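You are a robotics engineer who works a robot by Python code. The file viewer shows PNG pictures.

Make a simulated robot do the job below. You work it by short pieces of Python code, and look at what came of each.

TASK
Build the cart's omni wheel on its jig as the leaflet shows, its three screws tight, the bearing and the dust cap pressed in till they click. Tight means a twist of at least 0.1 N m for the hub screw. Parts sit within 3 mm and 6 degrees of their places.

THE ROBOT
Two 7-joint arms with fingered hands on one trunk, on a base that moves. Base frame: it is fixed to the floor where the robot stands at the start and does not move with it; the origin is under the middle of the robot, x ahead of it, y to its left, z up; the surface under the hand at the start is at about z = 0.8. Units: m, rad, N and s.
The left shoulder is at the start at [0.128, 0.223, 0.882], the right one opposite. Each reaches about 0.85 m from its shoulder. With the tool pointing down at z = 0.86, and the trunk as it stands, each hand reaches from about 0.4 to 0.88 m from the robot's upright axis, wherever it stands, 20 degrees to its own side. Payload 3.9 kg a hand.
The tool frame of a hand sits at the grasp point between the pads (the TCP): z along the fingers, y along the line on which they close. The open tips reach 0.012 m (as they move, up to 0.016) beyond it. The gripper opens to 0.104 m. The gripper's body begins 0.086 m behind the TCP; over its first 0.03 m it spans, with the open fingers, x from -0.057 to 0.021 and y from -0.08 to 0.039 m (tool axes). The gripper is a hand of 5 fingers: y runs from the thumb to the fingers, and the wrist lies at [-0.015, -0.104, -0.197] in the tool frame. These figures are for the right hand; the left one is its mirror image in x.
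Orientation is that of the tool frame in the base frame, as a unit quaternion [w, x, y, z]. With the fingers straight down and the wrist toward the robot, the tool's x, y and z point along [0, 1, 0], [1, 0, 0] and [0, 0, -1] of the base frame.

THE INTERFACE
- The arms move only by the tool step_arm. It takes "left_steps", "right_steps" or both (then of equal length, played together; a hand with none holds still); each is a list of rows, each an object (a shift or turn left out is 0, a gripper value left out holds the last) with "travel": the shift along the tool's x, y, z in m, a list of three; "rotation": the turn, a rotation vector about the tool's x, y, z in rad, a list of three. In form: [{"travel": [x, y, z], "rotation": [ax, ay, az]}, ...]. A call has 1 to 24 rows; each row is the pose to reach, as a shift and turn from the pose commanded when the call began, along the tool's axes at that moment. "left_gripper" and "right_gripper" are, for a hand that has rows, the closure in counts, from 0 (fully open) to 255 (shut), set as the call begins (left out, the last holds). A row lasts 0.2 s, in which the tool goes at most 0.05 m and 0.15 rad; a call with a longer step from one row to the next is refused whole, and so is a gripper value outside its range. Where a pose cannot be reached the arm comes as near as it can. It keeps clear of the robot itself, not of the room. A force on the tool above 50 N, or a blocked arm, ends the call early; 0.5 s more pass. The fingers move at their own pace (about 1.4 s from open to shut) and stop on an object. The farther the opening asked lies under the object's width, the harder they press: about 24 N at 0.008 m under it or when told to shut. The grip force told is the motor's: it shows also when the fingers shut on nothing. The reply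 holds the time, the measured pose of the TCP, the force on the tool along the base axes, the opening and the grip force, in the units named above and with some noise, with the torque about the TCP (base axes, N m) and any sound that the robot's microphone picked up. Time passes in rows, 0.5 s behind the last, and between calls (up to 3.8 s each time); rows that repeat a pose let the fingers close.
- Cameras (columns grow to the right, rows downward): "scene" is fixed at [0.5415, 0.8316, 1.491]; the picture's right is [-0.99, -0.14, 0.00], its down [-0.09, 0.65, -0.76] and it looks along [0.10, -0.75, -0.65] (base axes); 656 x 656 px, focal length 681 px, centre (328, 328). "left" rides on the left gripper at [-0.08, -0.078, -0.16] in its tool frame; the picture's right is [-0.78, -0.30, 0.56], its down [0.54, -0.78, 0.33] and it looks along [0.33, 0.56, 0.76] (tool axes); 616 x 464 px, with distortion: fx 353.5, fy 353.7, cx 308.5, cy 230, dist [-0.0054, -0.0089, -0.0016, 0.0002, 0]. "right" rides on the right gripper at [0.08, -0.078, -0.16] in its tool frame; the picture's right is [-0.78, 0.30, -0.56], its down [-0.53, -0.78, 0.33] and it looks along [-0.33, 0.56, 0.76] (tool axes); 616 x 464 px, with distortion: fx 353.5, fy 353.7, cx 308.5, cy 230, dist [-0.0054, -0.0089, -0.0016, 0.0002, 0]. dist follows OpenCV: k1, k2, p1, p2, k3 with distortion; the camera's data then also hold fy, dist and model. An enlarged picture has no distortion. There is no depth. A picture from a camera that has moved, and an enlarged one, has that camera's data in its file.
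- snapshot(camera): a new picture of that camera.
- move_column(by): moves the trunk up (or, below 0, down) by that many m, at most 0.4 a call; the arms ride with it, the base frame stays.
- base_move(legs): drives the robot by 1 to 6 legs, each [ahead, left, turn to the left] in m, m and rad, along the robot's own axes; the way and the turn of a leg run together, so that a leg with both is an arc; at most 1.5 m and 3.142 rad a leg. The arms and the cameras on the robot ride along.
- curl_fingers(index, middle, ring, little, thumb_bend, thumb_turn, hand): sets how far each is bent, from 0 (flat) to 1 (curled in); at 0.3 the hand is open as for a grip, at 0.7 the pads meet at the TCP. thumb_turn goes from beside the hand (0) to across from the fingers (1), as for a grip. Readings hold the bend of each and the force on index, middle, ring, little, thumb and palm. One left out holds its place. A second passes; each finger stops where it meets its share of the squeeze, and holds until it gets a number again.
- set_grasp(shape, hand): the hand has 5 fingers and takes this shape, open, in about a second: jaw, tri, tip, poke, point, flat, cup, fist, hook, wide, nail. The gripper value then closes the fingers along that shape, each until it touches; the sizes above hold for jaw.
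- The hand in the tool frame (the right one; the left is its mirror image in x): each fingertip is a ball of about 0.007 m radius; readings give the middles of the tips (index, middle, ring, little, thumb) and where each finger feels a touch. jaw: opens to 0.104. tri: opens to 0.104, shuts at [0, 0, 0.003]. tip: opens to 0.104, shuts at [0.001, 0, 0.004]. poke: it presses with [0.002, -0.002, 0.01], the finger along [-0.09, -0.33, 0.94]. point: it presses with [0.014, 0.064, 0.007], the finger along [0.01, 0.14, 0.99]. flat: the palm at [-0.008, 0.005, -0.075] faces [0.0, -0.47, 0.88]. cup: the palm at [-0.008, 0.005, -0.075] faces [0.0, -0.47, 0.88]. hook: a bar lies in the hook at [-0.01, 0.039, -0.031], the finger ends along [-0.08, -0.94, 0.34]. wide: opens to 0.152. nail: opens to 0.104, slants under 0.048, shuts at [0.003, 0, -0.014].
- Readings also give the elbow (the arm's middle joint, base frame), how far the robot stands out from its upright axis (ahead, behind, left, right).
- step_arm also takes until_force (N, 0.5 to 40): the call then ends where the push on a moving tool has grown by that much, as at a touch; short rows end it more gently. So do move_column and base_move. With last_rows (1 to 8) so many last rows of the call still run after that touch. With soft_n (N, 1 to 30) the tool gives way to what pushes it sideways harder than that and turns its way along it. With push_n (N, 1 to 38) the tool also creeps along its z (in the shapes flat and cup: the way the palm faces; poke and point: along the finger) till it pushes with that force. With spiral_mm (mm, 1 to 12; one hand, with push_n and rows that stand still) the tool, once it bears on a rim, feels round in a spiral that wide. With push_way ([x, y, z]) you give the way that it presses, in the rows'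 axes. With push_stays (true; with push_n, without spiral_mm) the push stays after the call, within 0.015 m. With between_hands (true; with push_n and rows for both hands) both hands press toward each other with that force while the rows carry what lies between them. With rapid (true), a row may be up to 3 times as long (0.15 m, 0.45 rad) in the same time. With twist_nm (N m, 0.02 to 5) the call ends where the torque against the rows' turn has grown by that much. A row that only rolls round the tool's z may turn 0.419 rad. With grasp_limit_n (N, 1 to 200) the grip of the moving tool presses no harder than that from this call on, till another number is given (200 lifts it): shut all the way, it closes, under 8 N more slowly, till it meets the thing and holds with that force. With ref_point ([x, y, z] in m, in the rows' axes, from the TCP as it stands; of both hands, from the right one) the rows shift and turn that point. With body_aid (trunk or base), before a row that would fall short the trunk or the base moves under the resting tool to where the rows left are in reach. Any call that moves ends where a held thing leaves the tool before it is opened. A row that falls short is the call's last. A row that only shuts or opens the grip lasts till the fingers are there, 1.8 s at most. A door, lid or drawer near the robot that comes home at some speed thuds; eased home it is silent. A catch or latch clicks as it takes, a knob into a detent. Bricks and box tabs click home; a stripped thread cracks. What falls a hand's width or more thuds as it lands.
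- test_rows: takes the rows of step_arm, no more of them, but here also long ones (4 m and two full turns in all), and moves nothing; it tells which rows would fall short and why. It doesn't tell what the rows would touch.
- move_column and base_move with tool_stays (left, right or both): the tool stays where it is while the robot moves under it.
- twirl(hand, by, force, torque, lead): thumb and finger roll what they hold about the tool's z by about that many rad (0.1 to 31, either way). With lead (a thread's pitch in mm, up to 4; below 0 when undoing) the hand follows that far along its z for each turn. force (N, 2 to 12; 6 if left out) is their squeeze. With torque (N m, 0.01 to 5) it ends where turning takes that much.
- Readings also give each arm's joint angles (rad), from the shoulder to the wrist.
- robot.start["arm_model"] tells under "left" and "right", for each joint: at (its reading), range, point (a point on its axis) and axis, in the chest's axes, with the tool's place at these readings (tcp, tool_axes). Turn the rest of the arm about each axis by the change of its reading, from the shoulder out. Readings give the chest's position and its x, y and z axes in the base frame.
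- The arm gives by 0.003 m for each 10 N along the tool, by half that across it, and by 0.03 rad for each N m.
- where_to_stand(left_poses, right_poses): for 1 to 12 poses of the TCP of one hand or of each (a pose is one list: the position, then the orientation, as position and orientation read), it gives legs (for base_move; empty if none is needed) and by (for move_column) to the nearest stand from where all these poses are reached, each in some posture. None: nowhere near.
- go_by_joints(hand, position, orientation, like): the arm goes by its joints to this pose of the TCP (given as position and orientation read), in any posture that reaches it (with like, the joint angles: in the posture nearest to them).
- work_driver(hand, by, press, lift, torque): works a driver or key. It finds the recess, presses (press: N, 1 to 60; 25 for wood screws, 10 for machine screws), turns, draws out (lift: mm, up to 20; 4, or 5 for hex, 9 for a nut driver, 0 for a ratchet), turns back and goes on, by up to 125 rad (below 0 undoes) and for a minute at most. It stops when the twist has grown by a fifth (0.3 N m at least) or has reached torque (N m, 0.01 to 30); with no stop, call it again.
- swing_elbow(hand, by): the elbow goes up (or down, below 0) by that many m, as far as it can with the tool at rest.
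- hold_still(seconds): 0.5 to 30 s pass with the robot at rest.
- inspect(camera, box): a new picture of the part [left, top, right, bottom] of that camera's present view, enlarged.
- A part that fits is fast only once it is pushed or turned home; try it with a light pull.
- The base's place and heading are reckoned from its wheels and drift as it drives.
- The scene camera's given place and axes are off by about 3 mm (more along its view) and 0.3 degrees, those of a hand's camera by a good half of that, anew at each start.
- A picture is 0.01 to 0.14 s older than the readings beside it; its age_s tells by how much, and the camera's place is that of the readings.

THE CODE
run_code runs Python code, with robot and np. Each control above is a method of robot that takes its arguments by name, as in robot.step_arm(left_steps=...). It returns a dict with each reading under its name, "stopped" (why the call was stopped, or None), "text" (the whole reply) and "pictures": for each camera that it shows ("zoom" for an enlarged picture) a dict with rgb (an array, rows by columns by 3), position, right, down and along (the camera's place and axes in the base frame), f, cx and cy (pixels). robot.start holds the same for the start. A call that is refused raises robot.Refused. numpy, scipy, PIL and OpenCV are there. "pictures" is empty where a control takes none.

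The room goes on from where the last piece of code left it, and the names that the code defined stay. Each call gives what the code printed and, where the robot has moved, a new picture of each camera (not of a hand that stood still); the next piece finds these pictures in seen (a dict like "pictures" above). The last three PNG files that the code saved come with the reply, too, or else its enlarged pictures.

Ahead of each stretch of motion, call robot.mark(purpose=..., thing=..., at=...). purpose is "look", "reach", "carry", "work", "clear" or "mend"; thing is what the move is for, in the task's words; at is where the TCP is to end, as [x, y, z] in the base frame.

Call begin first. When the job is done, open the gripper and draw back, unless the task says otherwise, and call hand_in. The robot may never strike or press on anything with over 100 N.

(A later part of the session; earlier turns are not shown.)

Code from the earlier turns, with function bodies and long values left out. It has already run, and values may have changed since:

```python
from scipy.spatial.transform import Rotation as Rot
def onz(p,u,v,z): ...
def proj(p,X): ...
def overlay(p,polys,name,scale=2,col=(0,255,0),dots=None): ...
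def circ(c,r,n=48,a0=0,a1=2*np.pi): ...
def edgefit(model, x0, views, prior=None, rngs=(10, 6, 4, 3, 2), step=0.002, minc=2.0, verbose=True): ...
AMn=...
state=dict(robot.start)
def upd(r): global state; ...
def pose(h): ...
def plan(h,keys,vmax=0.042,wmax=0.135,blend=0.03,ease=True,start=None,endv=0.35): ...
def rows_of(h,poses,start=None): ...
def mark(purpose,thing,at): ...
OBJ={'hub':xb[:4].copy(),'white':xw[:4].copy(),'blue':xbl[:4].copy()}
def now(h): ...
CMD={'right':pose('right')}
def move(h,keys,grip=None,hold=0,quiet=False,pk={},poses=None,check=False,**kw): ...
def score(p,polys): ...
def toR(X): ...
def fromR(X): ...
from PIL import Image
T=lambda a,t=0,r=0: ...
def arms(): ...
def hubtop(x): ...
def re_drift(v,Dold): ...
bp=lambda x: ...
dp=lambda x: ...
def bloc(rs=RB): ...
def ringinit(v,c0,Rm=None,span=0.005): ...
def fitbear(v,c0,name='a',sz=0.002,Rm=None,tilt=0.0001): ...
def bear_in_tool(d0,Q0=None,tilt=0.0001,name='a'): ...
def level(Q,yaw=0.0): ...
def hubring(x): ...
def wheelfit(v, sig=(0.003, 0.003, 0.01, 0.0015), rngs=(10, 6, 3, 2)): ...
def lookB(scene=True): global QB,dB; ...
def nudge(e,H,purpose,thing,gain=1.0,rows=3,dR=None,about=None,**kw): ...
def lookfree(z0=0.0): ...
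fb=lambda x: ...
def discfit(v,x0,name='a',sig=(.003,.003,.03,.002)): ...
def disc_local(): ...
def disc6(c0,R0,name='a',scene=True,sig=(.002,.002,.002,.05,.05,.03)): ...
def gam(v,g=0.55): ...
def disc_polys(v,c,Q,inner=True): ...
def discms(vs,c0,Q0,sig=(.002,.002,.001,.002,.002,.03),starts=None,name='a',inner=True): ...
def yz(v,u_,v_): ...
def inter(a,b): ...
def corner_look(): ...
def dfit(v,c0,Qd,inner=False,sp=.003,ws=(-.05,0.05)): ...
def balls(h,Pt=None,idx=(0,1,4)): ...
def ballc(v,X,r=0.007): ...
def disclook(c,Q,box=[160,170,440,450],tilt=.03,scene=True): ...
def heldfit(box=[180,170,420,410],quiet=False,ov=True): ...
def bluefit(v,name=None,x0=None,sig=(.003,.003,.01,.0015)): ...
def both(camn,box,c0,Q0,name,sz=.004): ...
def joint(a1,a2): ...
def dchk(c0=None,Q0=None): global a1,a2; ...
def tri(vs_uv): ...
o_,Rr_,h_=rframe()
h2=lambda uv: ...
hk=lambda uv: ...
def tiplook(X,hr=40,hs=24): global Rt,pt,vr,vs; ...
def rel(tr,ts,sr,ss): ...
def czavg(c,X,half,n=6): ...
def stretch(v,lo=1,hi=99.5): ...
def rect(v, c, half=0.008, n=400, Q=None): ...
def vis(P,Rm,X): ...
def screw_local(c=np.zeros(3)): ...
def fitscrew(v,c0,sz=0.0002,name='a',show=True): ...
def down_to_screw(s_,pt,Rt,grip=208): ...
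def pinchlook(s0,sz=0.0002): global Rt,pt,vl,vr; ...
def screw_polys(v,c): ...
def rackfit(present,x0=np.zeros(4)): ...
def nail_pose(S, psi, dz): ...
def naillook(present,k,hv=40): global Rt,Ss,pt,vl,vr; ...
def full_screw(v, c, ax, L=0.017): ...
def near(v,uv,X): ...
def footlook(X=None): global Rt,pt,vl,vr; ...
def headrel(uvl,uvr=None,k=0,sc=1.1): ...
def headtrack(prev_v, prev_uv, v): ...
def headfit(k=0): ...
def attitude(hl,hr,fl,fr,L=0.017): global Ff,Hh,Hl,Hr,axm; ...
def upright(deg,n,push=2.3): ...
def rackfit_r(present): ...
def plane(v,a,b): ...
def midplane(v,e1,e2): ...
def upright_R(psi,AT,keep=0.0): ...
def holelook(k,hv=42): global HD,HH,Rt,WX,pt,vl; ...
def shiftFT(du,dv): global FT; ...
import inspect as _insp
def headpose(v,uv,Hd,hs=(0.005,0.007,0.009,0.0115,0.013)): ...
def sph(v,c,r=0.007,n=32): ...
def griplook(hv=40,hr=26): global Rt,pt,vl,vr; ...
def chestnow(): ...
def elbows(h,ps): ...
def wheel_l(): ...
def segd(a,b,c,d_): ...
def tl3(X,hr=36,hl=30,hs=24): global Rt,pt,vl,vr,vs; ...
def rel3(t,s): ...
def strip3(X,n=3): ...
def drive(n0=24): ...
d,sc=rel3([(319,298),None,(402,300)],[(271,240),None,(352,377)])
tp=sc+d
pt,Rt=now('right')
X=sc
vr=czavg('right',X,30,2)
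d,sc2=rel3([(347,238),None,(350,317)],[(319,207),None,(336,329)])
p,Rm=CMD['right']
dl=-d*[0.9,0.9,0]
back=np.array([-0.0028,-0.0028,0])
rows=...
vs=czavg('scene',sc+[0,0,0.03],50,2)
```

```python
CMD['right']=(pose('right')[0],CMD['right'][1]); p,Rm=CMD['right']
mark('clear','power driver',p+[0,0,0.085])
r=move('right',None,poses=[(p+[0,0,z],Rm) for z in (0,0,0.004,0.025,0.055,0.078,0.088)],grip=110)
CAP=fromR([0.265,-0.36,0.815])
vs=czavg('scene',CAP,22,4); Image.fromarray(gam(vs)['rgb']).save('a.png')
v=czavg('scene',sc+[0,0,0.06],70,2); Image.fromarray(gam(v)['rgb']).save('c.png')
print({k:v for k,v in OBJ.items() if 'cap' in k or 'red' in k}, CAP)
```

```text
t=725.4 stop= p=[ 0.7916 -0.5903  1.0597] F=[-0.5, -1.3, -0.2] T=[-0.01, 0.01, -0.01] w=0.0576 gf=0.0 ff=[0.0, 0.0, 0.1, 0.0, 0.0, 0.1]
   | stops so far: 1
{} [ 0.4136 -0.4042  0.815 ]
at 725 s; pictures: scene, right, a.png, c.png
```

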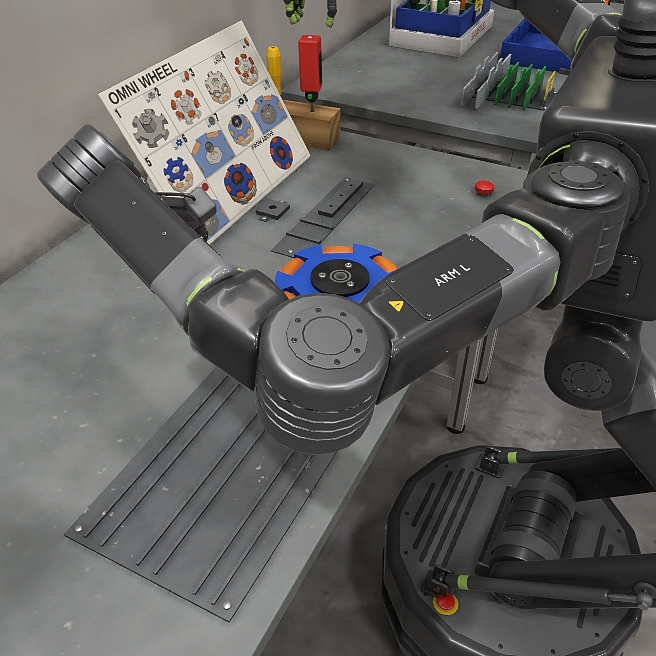

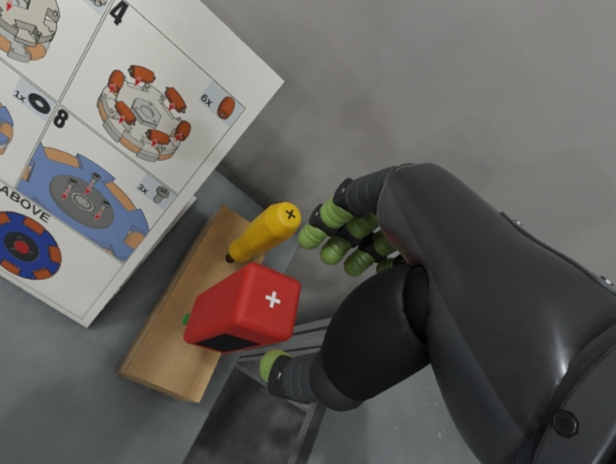

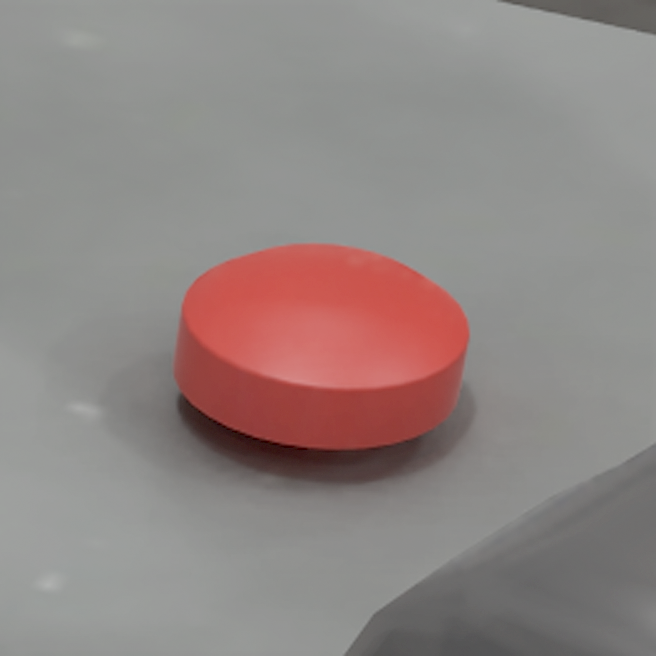

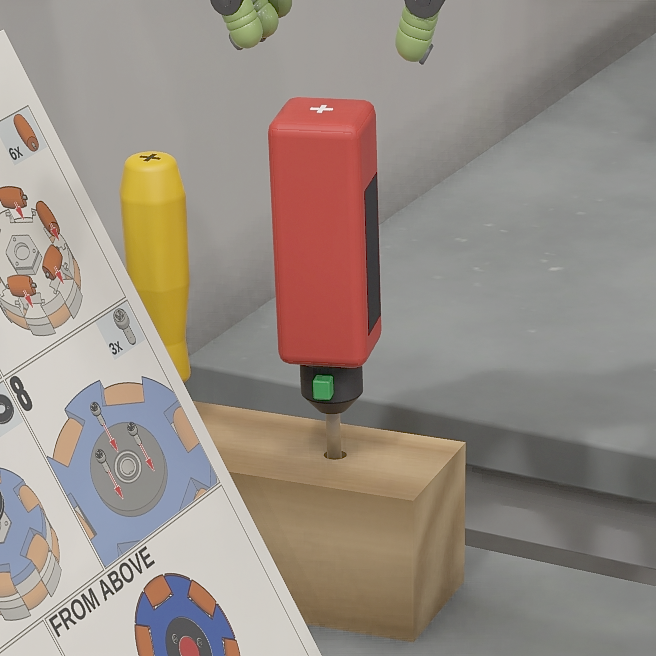

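```python
def q4(Rm):
    q=Rot.from_matrix(Rm).as_quat(); return [q[3],q[0],q[1],q[2]]
# cap from the scene camera: upper rim of its side
f=lambda x:[circ(np.r_[x[:2],x[2]],x[3],40)]
c0=onz(vs,326,321,0.818); print(c0,toR(c0))
overlay(gam(vs),[circ(c0,0.019,40),circ(c0-[0,0,0.009],0.019,40)],'a.png',1.0)
HUBc=np.r_[0.6437,0.0290,0.9]
for psi in (-60,-40,-20,0,20,40):
    w=robot.where_to_stand(right_poses=[list(map(float,np.r_[c0[:2],0.815]))+q4(T(psi))]); print(psi,{k:w.get(k) for k in('legs','by')})
for pc,ph in ((-20,0),(-20,30),(0,0),(0,30),(-30,-30),(-40,30),(-60,30)):
    w=robot.where_to_stand(right_poses=[list(map(float,np.r_[c0[:2],0.815]))+q4(T(pc)),list(map(float,HUBc))+q4(T(ph))]); print(pc,ph,{k:w.get(k) for k in('legs','by')})
print(w['text'][:400])
```

```text
[ 0.4147 -0.4017  0.818 ] [ 0.2652 -0.3573  0.818 ]
-60 {'legs': [], 'by': 0.1}
-40 {'legs': [], 'by': 0.1}
-20 {'legs': [], 'by': 0.1}
0 {'legs': [], 'by': 0.1}
20 {'legs': [], 'by': 0.0}
40 {'legs': [], 'by': 0.0}
-20 0 {'legs': [], 'by': 0.1}
-20 30 {'legs': [], 'by': 0.1}
0 0 {'legs': [], 'by': 0.1}
0 30 {'legs': [], 'by': 0.1}
-30 -30 {'legs': [], 'by': 0.1}
-40 30 {'legs': [], 'by': 0.1}
-60 30 {'legs': [], 'by': 0.1}
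legs: []
by: 0.1
at 725 s; pictures: scene, a.png
```

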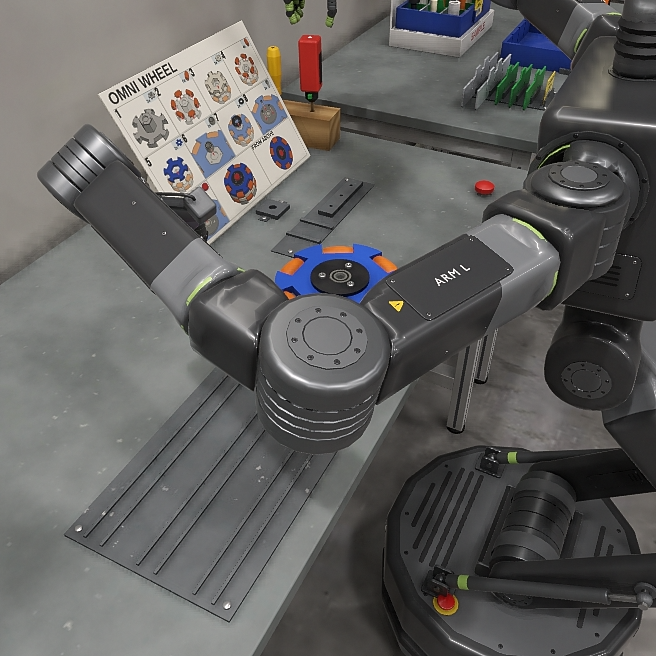

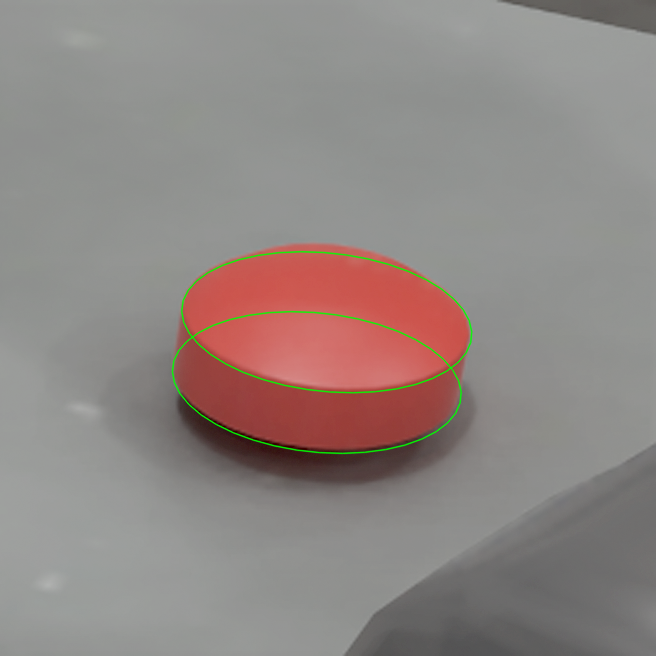

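```python
CMD['right']=(pose('right')[0],CMD['right'][1]); p,Rm=CMD['right']
for psi in (10,20,30,40,50,60,75):
    G=np.r_[c0[:2],0.8165]
    ps=plan('right',[(fromR([0.52,-0.41,1.04]),T(7+(psi-7)*0.4)),(G+[0,0,0.07],T(psi)),(G,T(psi))],start=CMD['right'])
    t=robot.test_rows(right_steps=rows_of('right',ps,CMD['right']))['text']; e,q=elbows('right',ps)
    print(psi,len(ps),t[:170].replace('\n',' '),'\n   ',e[-1],q.round(2))
    ps2=plan('right',[(G+[0,0,0.12],T(psi)),(HUBc+[0,0,0.04],T(max(psi,45))),(HUBc,T(max(psi,45)))],start=ps[-1],vmax=0.08)
    t=robot.test_rows(right_steps=rows_of('right',ps[::2]+[ps[-1]]+ps2,CMD['right']))['text']; e,q=elbows('right',ps+ps2); print('    hub:',t[:170].replace('\n',' '),e[-1],q.round(2))
print(AMn['right']['rng'])
```

```text
10 15 right hand would fall short: row 12, 13, 14, 15 (row 12: joint 4 at its end (1 is at the shoulder); short by 0.024 m and 0.0 rad; the last pose is in reach with the trunk 
    [-0.078 -0.53   1.13   0.001] [ 1.5   1.98 -1.98  2.5   0.74 -0.64  0.67]
    hub: right hand would fall short: row 7, 8, 9, 10, 11, 12, 13, 14, 15, 16, 17, 18, 19 (row 7: joint 4 at its end (1 is at the shoulder); short by 0.047 m and 0.0 rad; another  [ 0.365 -0.251  1.126  0.   ] [ 1.68  0.15 -1.67  2.06  0.93 -1.23  1.26]
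20 15 every row is in reach right fingertips at the last pose, as now bent (base frame): [[0.452, -0.39, 0.815], [0.453, -0.407, 0.814], [0.453, -0.424, 0.818], [0.455, -0.438, 
    [-0.079 -0.529  1.132  0.   ] [ 1.49  1.99 -1.94  2.45  1.   -0.56  0.3 ]
    hub: right hand would fall short: row 10, 11, 12, 13, 14, 15, 16, 17, 18, 19 (row 10: joint 4 at its end (1 is at the shoulder); short by 0.009 m and 0.0 rad; another posture  [ 0.365 -0.251  1.125  0.   ] [ 1.67  0.15 -1.67  2.06  0.93 -1.24  1.26]
30 15 every row is in reach right fingertips at the last pose, as now bent (base frame): [[0.451, -0.384, 0.815], [0.454, -0.401, 0.814], [0.457, -0.417, 0.818], [0.462, -0.431 
    [-0.073 -0.531  1.135  0.   ] [ 1.46  1.97 -1.9   2.39  1.3  -0.53 -0.1 ]
    hub: right hand would fall short: row 12, 13, 14, 15, 16, 17, 18, 19 (row 12: joint 4 at its end (1 is at the shoulder); short by 0.058 m and 0.035 rad; another posture of the [ 0.365 -0.251  1.121  0.   ] [ 1.66  0.15 -1.66  2.06  0.93 -1.25  1.25]
40 15 every row is in reach right fingertips at the last pose, as now bent (base frame): [[0.448, -0.378, 0.815], [0.454, -0.394, 0.814], [0.46, -0.41, 0.818], [0.467, -0.422,  
    [-0.065 -0.534  1.135  0.   ] [ 1.46  1.95 -1.87  2.33  1.58 -0.57 -0.47]
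    hub: right hand would fall short: row 12, 13, 14, 15, 16, 17, 18, 19 (row 12: joint 4 at its end (1 is at the shoulder); short by 0.029 m and 0.0 rad; another posture of the a [ 0.365 -0.252  1.118  0.   ] [ 1.65  0.15 -1.65  2.06  0.92 -1.26  1.25]
50 15 every row is in reach right fingertips at the last pose, as now bent (base frame): [[0.444, -0.373, 0.815], [0.453, -0.387, 0.814], [0.462, -0.402, 0.818], [0.471, -0.413 
    [-0.054 -0.537  1.132  0.   ] [ 1.47  1.91 -1.85  2.27  1.78 -0.65 -0.77]
    hub: right hand would fall short: row 13, 14, 15, 16, 17, 18, 19 (row 13: joint 4 at its end (1 is at the shoulder); short by 0.063 m and 0.0 rad; another posture of the arm r [ 0.364 -0.26   1.107  0.   ] [ 1.62  0.17 -1.62  2.05  0.94 -1.22  1.12]
60 15 every row is in reach right fingertips at the last pose, as now bent (base frame): [[0.439, -0.368, 0.815], [0.451, -0.381, 0.814], [0.462, -0.394, 0.818], [0.473, -0.403 
    [-0.04  -0.541  1.13   0.   ] [ 1.46  1.87 -1.82  2.22  1.92 -0.74 -1.01]
    hub: right hand would fall short: row 13, 14, 15 (row 13: joint 4 at its end (1 is at the shoulder); short by 0.013 m and 0.0 rad; another posture of the arm reaches the last  [ 0.361 -0.272  1.097  0.   ] [ 1.58  0.21 -1.59  2.03  1.01 -1.13  0.88]
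75 15 every row is in reach right fingertips at the last pose, as now bent (base frame): [[0.431, -0.363, 0.815], [0.445, -0.372, 0.814], [0.459, -0.382, 0.818], [0.472, -0.388 
    [-0.015 -0.546  1.128  0.   ] [ 1.43  1.79 -1.77  2.14  2.05 -0.89 -1.28]
    hub: every row is in reach right fingertips at the last pose, as now bent (base frame): [[0.663, 0.066, 0.899], [0.678, 0.057, 0.897], [0.692, 0.047, 0.901], [0.704, 0.041, 0. [ 0.36  -0.283  1.097  0.   ] [ 1.58  0.24 -1.58  1.97  1.2  -0.99  0.5 ]
[[-1.1519  2.9671]
 [-0.4014  2.5656]
 [-2.5656  2.5656]
 [ 0.0349  2.5133]
 [-2.8623  2.8623]
 [-2.0071  2.0071]
 [-3.002   3.002 ]]
at 725 s; pictures: scene
```

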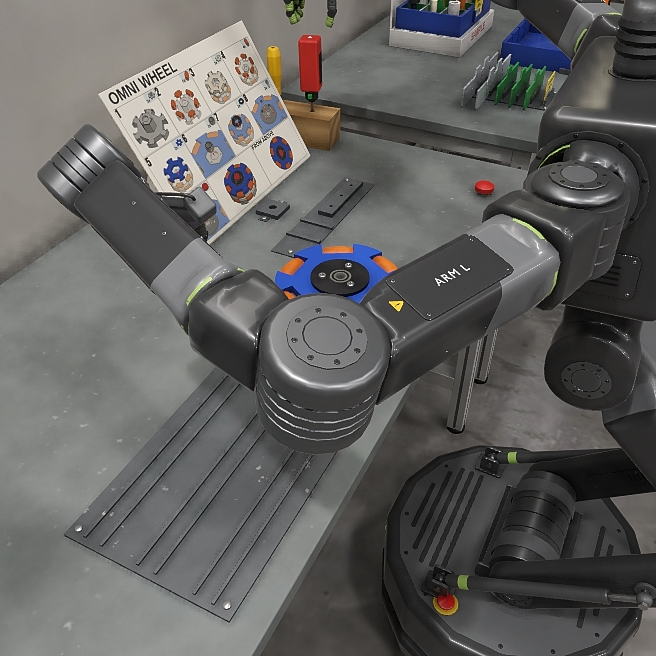

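```python
G=np.r_[c0[:2],0.8165]; PSC=55
mark('reach','dust cap',G)
r=upd(robot.set_grasp(shape='tri',hand='right')); print(state['right_fingertips'])
CMD['right']=(pose('right')[0],CMD['right'][1])
ps=plan('right',[(fromR([0.52,-0.41,1.04]),T(26)),(G+[0,0,0.075],T(PSC)),(G+[0,0,0.035],T(PSC))],start=CMD['right'])
r=move('right',None,poses=ps,grip=100,check=True); print(state['right_fingertips']); arms()
pt,Rt=now('right'); vr=czavg('right',G,70,3); vs=czavg('scene',G+[0,0,0.01],32,3)
overlay(gam(vr),[circ(c0,0.019,40),circ(c0-[0,0,0.009],0.019,40)],'a.png',1.2); Image.fromarray(gam(vs)['rgb']).save('c.png')
```

```text
[[0.0084, 0.055, 0.004], [-0.0086, 0.0579, 0.0047], [-0.0244, -0.0075, -0.0509], [-0.0358, -0.0097, -0.0584], [0.0, -0.0596, 0.0016]]
t=731.0 stop= p=[ 0.4167 -0.3982  0.8546] F=[0.7, 0.1, -0.1] T=[-0.02, 0.0, 0.02] w=0.0632 gf=0.0 ff=[0.0, 0.1, 0.0, 0.0, 0.0, 0.0]
   | stops so far: 1
[[0.0093, 0.0389, 0.0039], [-0.009, 0.0385, 0.0048], [-0.0245, -0.0063, -0.0555], [-0.0361, -0.0071, -0.0619], [-0.0002, -0.0393, 0.0028]]
left q [1.583, 1.25, -1.293, 1.6, 2.114, -1.443, -1.026] elbow B [0.296 0.345 1.118] tcp B [0.584 0.158 0.985]
right q [1.796, 1.963, -1.944, 2.297, 1.806, -0.92, -0.775] elbow B [ 0.068 -0.717  1.1  ] tcp B [ 0.404 -0.538  0.855]
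at 731 s; pictures: scene, right, a.png, c.png
```

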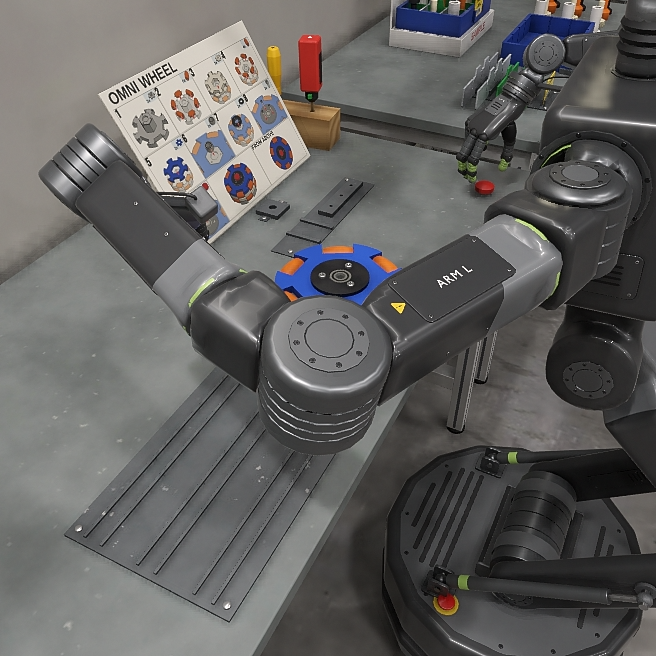

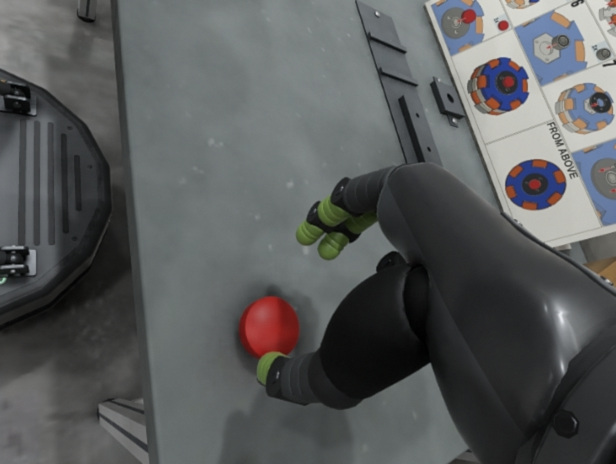

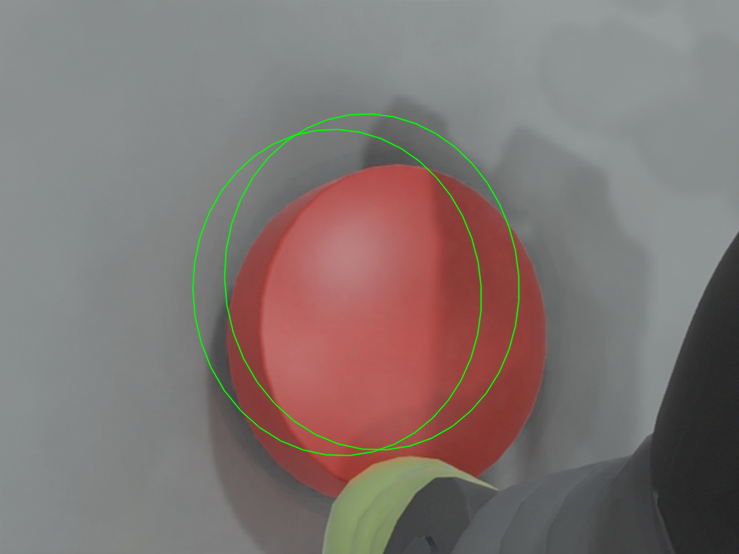

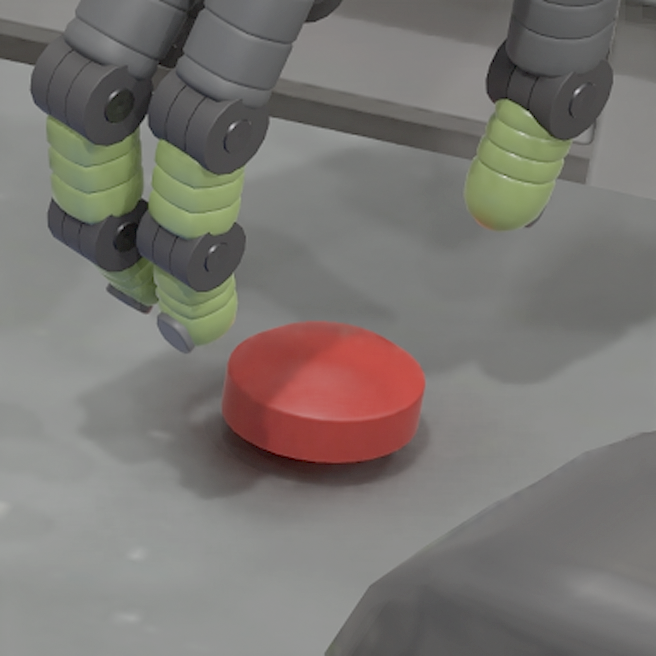

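```python
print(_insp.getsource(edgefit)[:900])
def cap_polys(v,c,rad=0.0187,hs=0.009,full=True):
    a0=np.arctan2(*((v['position']-c))[1::-1])
    top=circ(c,rad,48) if v is vr or not full else circ(c,rad,30,a0-1.7,a0+1.7)
    return [top,circ(c-[0,0,hs],rad,24,a0-1.45,a0+1.45)]
X,e_=tri([(vr,(403/1.2,333/1.2)),(vs,(326,372))]); print(X,e_)
g1,g2=gam(vr),gam(vs)
def pf(x): return [(dict(g1),cap_polys(vr,x[:3],x[3],x[4])),(dict(g2),cap_polys(vs,x[:3]+np.r_[x[5],0,0],x[3],x[4]))]
x0=np.r_[X,0.0187,0.009,0]
x=edgefit(pf,x0,[g1,g2],prior=lambda x:(x-x0)/np.array((.005,.005,.005,.001,.001,.003)),rngs=(12,8,5,3,2),step=0.001,minc=1.0,verbose=False)
print(x, 'tool',Rt.T@(x[:3]-pt))
overlay(g1,pf(x)[0][1],'a.png',1.2); overlay(g2,pf(x)[1][1],'c.png',1.0)
```

```text
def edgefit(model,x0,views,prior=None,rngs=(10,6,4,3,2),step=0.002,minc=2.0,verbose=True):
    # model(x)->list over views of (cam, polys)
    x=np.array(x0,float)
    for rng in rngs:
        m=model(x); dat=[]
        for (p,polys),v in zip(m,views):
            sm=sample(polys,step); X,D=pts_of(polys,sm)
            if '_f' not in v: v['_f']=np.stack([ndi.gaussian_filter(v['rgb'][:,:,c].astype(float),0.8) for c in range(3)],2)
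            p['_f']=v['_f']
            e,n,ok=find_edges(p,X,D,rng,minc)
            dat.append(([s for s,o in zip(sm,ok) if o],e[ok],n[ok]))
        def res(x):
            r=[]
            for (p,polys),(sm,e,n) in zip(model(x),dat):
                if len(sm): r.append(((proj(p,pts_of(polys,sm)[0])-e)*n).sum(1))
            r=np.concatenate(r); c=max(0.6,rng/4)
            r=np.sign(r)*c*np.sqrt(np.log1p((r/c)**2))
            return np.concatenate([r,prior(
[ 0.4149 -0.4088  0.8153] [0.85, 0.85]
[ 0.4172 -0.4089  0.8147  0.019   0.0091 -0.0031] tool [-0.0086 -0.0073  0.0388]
at 731 s; pictures: a.png, c.png
```

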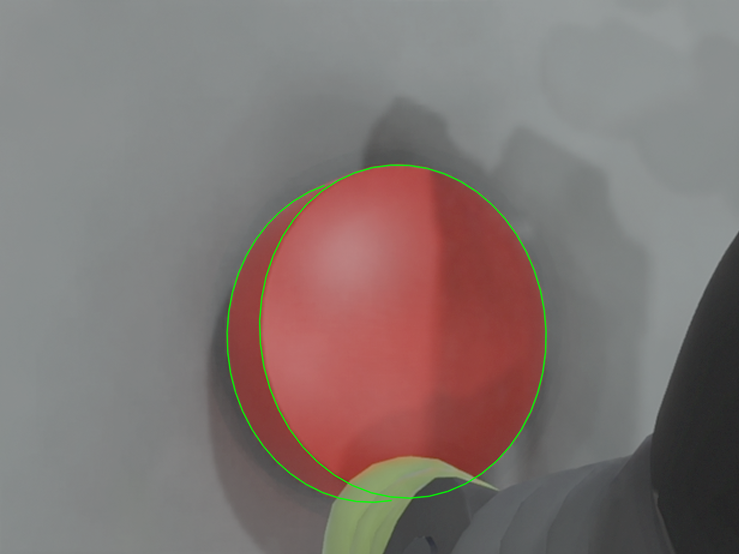

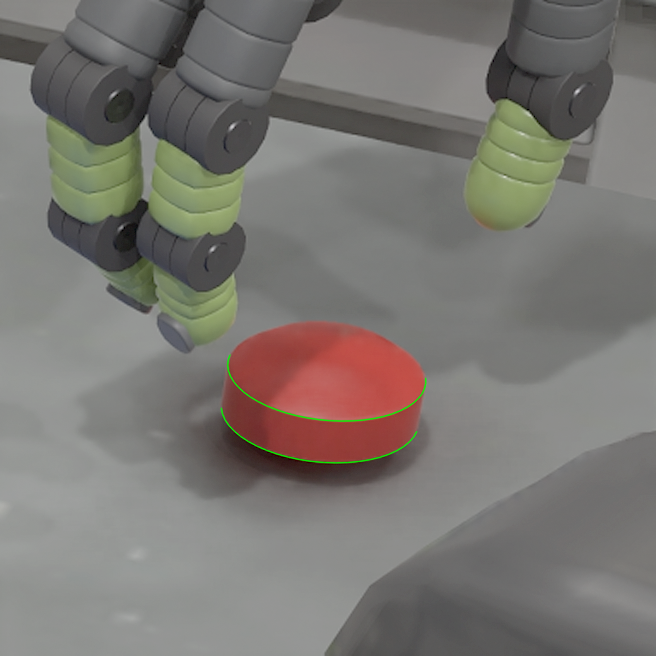

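```python
CAPC=x[:3].copy(); p,Rm=CMD['right']; d=Rt@(Rt.T@(CAPC-pt)-np.array([0,0.001,0.0007]))
r=move('right',None,poses=[(p+d*[a,a,b],Rm) for a,b in ((0.5,0.2),(0.9,0.55),(1,0.85),(1,1))],grip=128,until_force=3)
def capfit(X,name='a'):
    global vr,pt,Rt
    pt,Rt=now('right'); vr=czavg('right',X,80,2); g1=gam(vr); best=None
    for dz in (-0.002,0,0.002):
        x0=X+(X-vr['position'])/np.linalg.norm(X-vr['position'])*dz
        pf=lambda x:[(dict(g1),cap_polys(vr,x,0.019,0.0091))]
        x=edgefit(pf,x0,[g1],prior=lambda x:(x-x0)/0.004,rngs=(20,12,8,5,3,2),step=0.001,minc=1.0,verbose=False); s=score(dict(g1),pf(x)[0][1])
        if best is None or s>best[0]: best=(s,x)
    x=best[1]; overlay(g1,pf(x)[0][1],name+'.png',1.2); print('cap',x,'tool',Rt.T@(x-pt),best[0]); return x
x=capfit(CAPC); vs=czavg('scene',G,26,3); Image.fromarray(gam(vs)['rgb']).save('c.png'); print(state['right_fingertips'])
```

```text
t=733.0 stop= p=[ 0.4148 -0.4089  0.8144] F=[0.3, -1.0, -0.8] T=[0.0, 0.03, -0.01] w=0.0515 gf=0.1 ff=[0.0, 0.1, 0.1, 0.0, 0.1, 0.1]
   | stops so far: 1
cap [ 0.4159 -0.4085  0.8146] tool [-0.0003  0.0012 -0.0013] 66
[[0.0079, 0.0335, 0.0042], [-0.0097, 0.033, 0.0045], [-0.0245, -0.0063, -0.0555], [-0.0361, -0.0071, -0.0619], [0.0004, -0.0342, 0.0027]]
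at 733 s; pictures: scene, right, a.png, c.png
```

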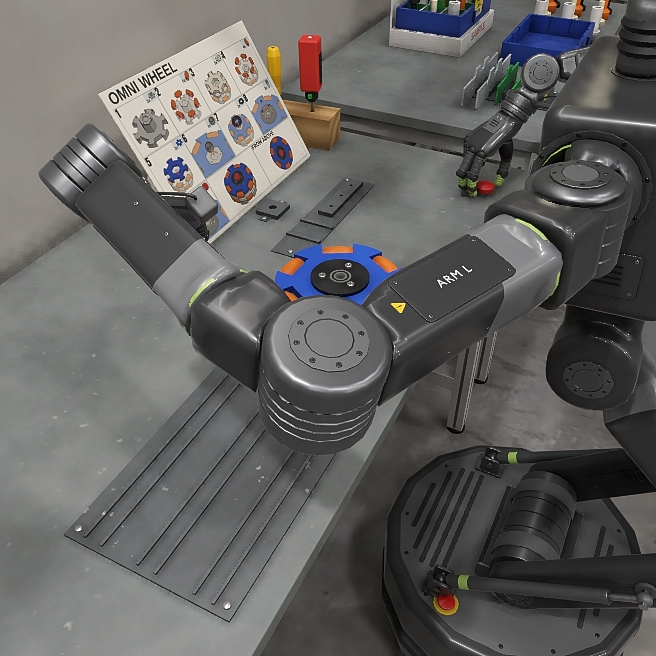

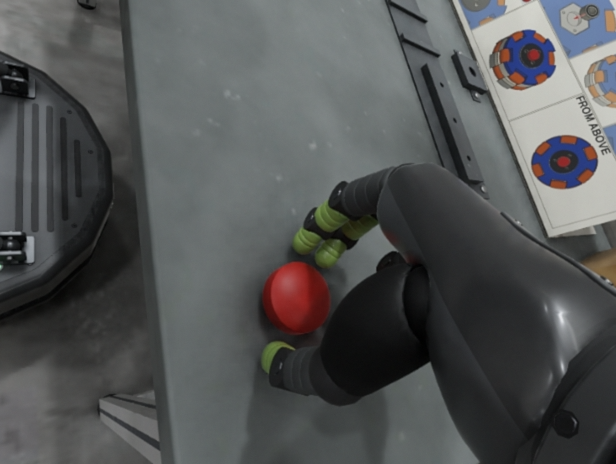

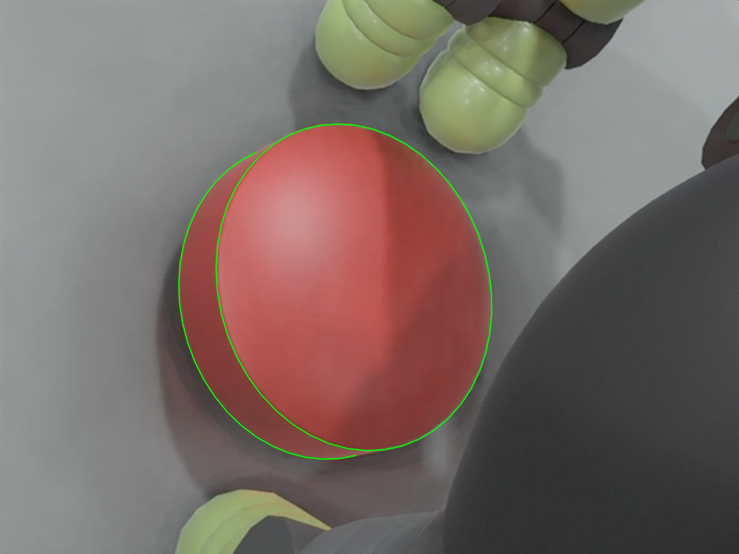

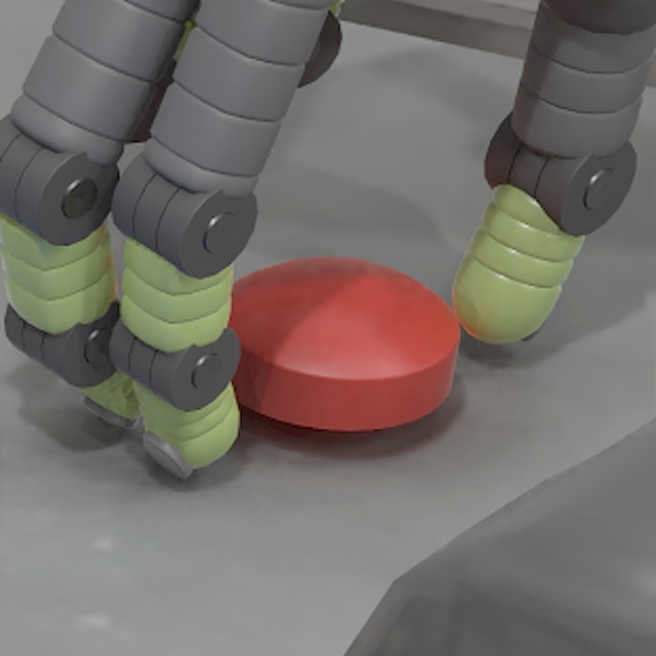

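```python
p,Rm=CMD['right']
r=move('right',None,poses=[(p+[0,0,0.001],Rm)]*4,grip=255,grasp_limit_n=8)
print(state['right_fingertips'])
x=capfit(x); vs=czavg('scene',G,26,3); Image.fromarray(gam(vs)['rgb']).save('c.png')
```

```text
t=734.9 stop= p=[ 0.4137 -0.4097  0.8162] F=[-0.1, -0.2, 0.4] T=[0.0, 0.0, 0.0] w=0.0296 gf=8.1 ff=[4.3, 2.9, 0.1, 0.0, 7.3, 0.0]
   | right_mean force: [0.31, -0.18, -0.01]
   | right_touch: [[0.0084, 0.0157, 0.0039], [-0.0069, 0.0155, 0.004], -, -, [-0.0007, -0.0196, 0.0022]]
   | stops so far: 1
[[0.0095, 0.0201, 0.0038], [-0.0092, 0.021, 0.0042], [-0.0254, -0.0072, -0.0627], [-0.0352, -0.0079, -0.067], [0.0, -0.0249, 0.0033]]
cap [ 0.4154 -0.4099  0.8152] tool [-0.0012  0.0003  0.0009] 55
at 735 s; pictures: scene, right, a.png, c.png
```

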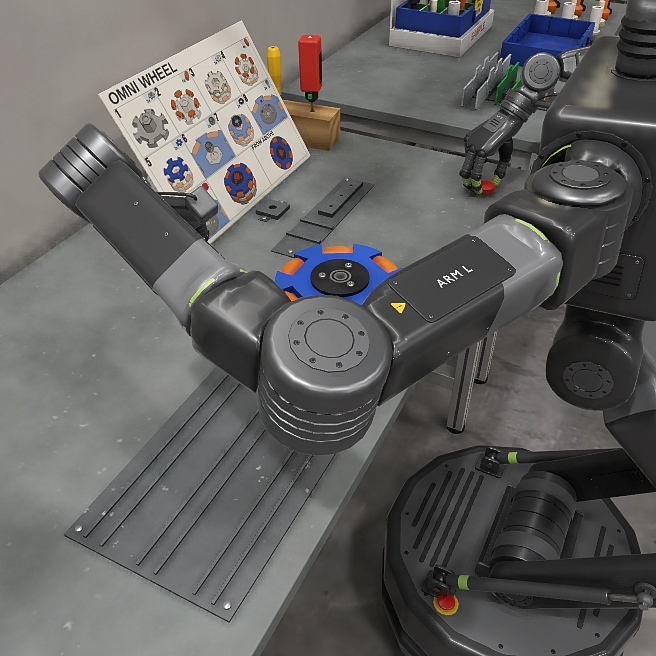

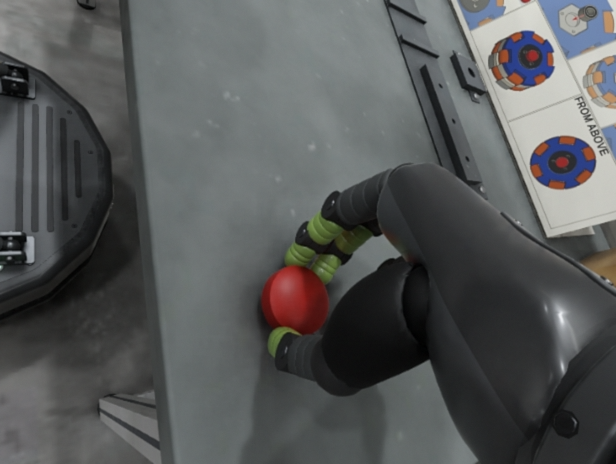

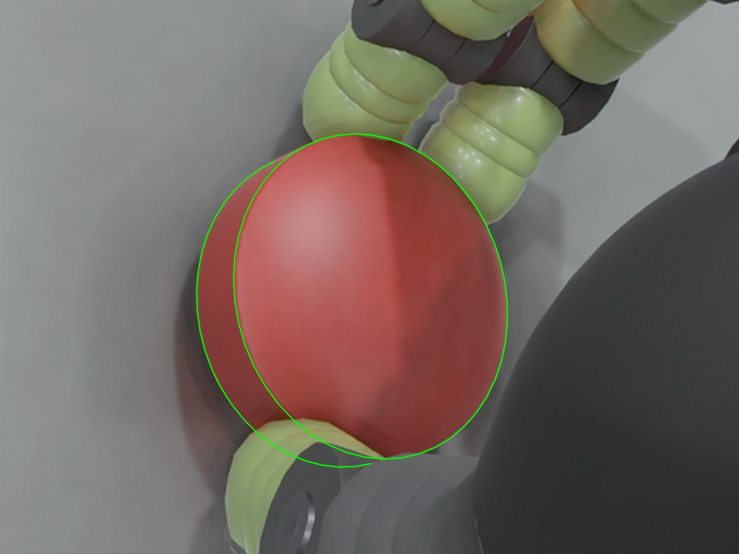

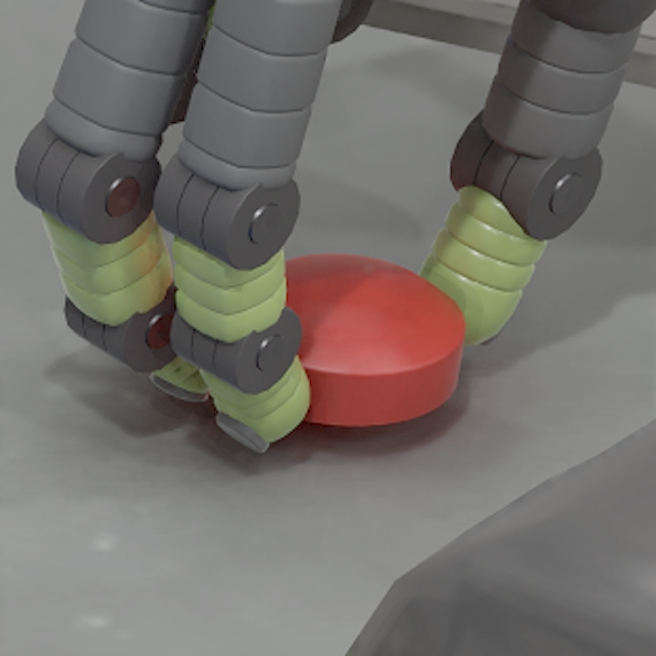

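```python
CT=np.array([-0.0008,0.0004,0.0005]); RH=T(72)
p,Rm=CMD['right']; HB=np.array([0.6437,0.0290,0.8863])
PH=HB+[0,0,0.015+0.010]-RH@CT
keys=[(p+[0,0,0.045]+Rr_@[0.012,0.004,0],Rm),(fromR([0.365,-0.19,0.925]),T(64)),(fromR([0.365,0.02,0.94]),RH),(PH+[0,0,0.015],RH),(PH,RH)]
ps=plan('right',keys,start=CMD['right'],vmax=0.04,blend=0.022); print(len(ps)); print(np.array([toR(P_) for P_,R_ in ps]).round(3)); print(elbows('right',ps)[0][-2:])
t=robot.test_rows(right_steps=rows_of('right',ps,CMD['right']))['text']; print(t[:200])
if t.startswith('every'):
    mark('carry','dust cap to the bearing',PH-[0,0,0.012])
    r=move('right',None,poses=ps)
    pt,Rt=now('right'); x=capfit(pt+Rt@CT)
    v=czavg('left',HB+[0,0,0.012],55,3); Image.fromarray(gam(v)['rgb']).save('b.png')
    vs=czavg('scene',HB+[0,0,0.012],32,3); Image.fromarray(gam(vs)['rgb']).save('c.png')
```

```text
16
[[ 0.273 -0.367  0.836]
 [ 0.286 -0.352  0.864]
 [ 0.302 -0.318  0.877]
 [ 0.319 -0.284  0.89 ]
 [ 0.335 -0.25   0.902]
 [ 0.352 -0.216  0.915]
 [ 0.364 -0.181  0.925]
 [ 0.365 -0.141  0.928]
 [ 0.365 -0.102  0.931]
 [ 0.365 -0.062  0.934]
 [ 0.365 -0.022  0.937]
 [ 0.364  0.018  0.939]
 [ 0.358  0.057  0.935]
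 [ 0.35   0.096  0.93 ]
 [ 0.345  0.12   0.923]
 [ 0.345  0.124  0.912]]
[[ 0.356 -0.285  1.135  0.   ]
 [ 0.357 -0.281  1.128  0.   ]]
every row is in reach
right fingertips at the last pose, as now bent (base frame): [[0.652, 0.053, 0.909], [0.667, 0.043, 0.909], [0.663, 0.011, 0.975], [0.671, 0.004, 0.98], [0.632, 0.012, 0.91]]
t=739.4 stop= p=[0.6455 0.0322 0.9128] F=[-1.0, 0.1, -0.4] T=[-0.01, 0.0, -0.02] w=0.0274 gf=7.5 ff=[3.8, 4.4, 0.0, 0.0, 7.7, 0.1]
   | right_touch: [[0.0056, 0.0133, 0.0036], [-0.0084, 0.0168, 0.0044], -, -, [0.0003, -0.0206, 0.0039]]
   | stops so far: 1
cap [0.647  0.031  0.9147] tool [-0.0008 -0.0009 -0.0014] 24
at 739 s; pictures: scene, right, a.png, b.png, c.png
```

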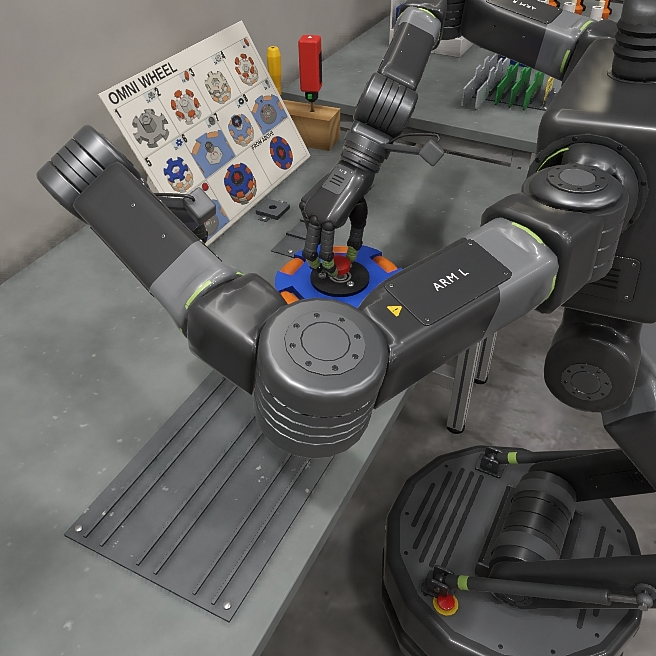

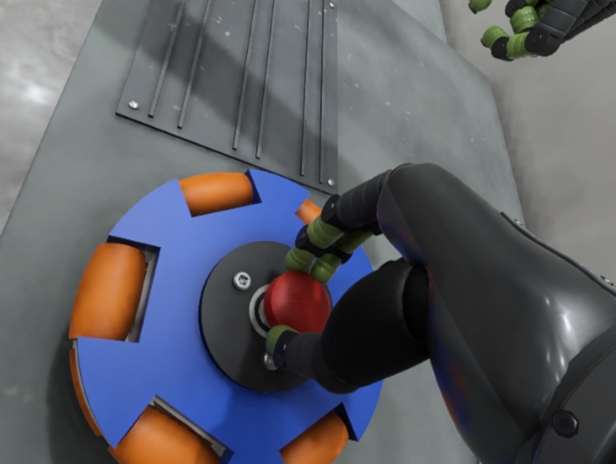

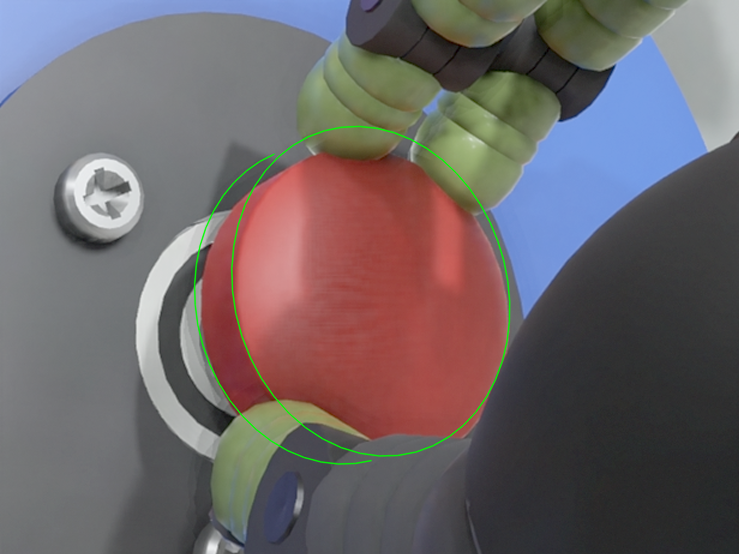

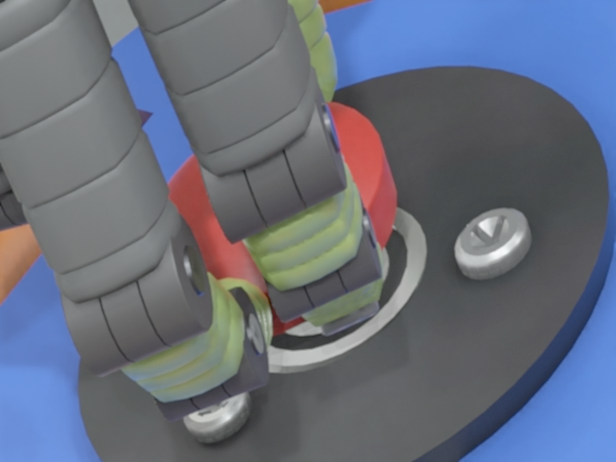

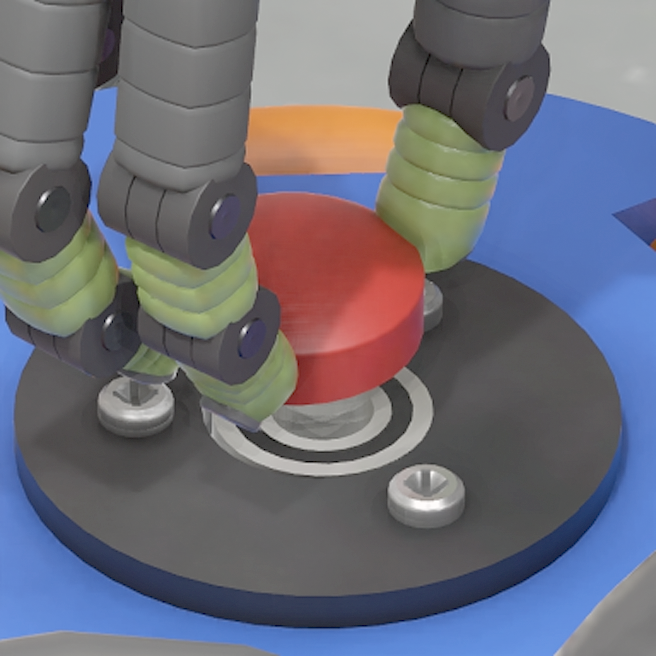

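```python
print(state['right_fingertips'])
pt,Rt=now('right'); vr=czavg('right',pt+Rt@CT,70,2); vs=czavg('scene',HB+[0,0,0.012],32,3); vl=czavg('left',HB+[0,0,0.012],55,2)
Image.fromarray(vr['rgb']).resize((1232,924),Image.BICUBIC).save('a.png')
Image.fromarray(vs['rgb']).resize((984,984),Image.BICUBIC).save('c.png')
print(vr['rgb'].shape)
```

```text
[[0.0094, 0.019, 0.004], [-0.0079, 0.0208, 0.0035], [-0.0252, -0.0035, -0.0657], [-0.0368, -0.0053, -0.0696], [0.0007, -0.0251, 0.0026]]
(462, 616, 3)
at 739 s; pictures: a.png, c.png
```

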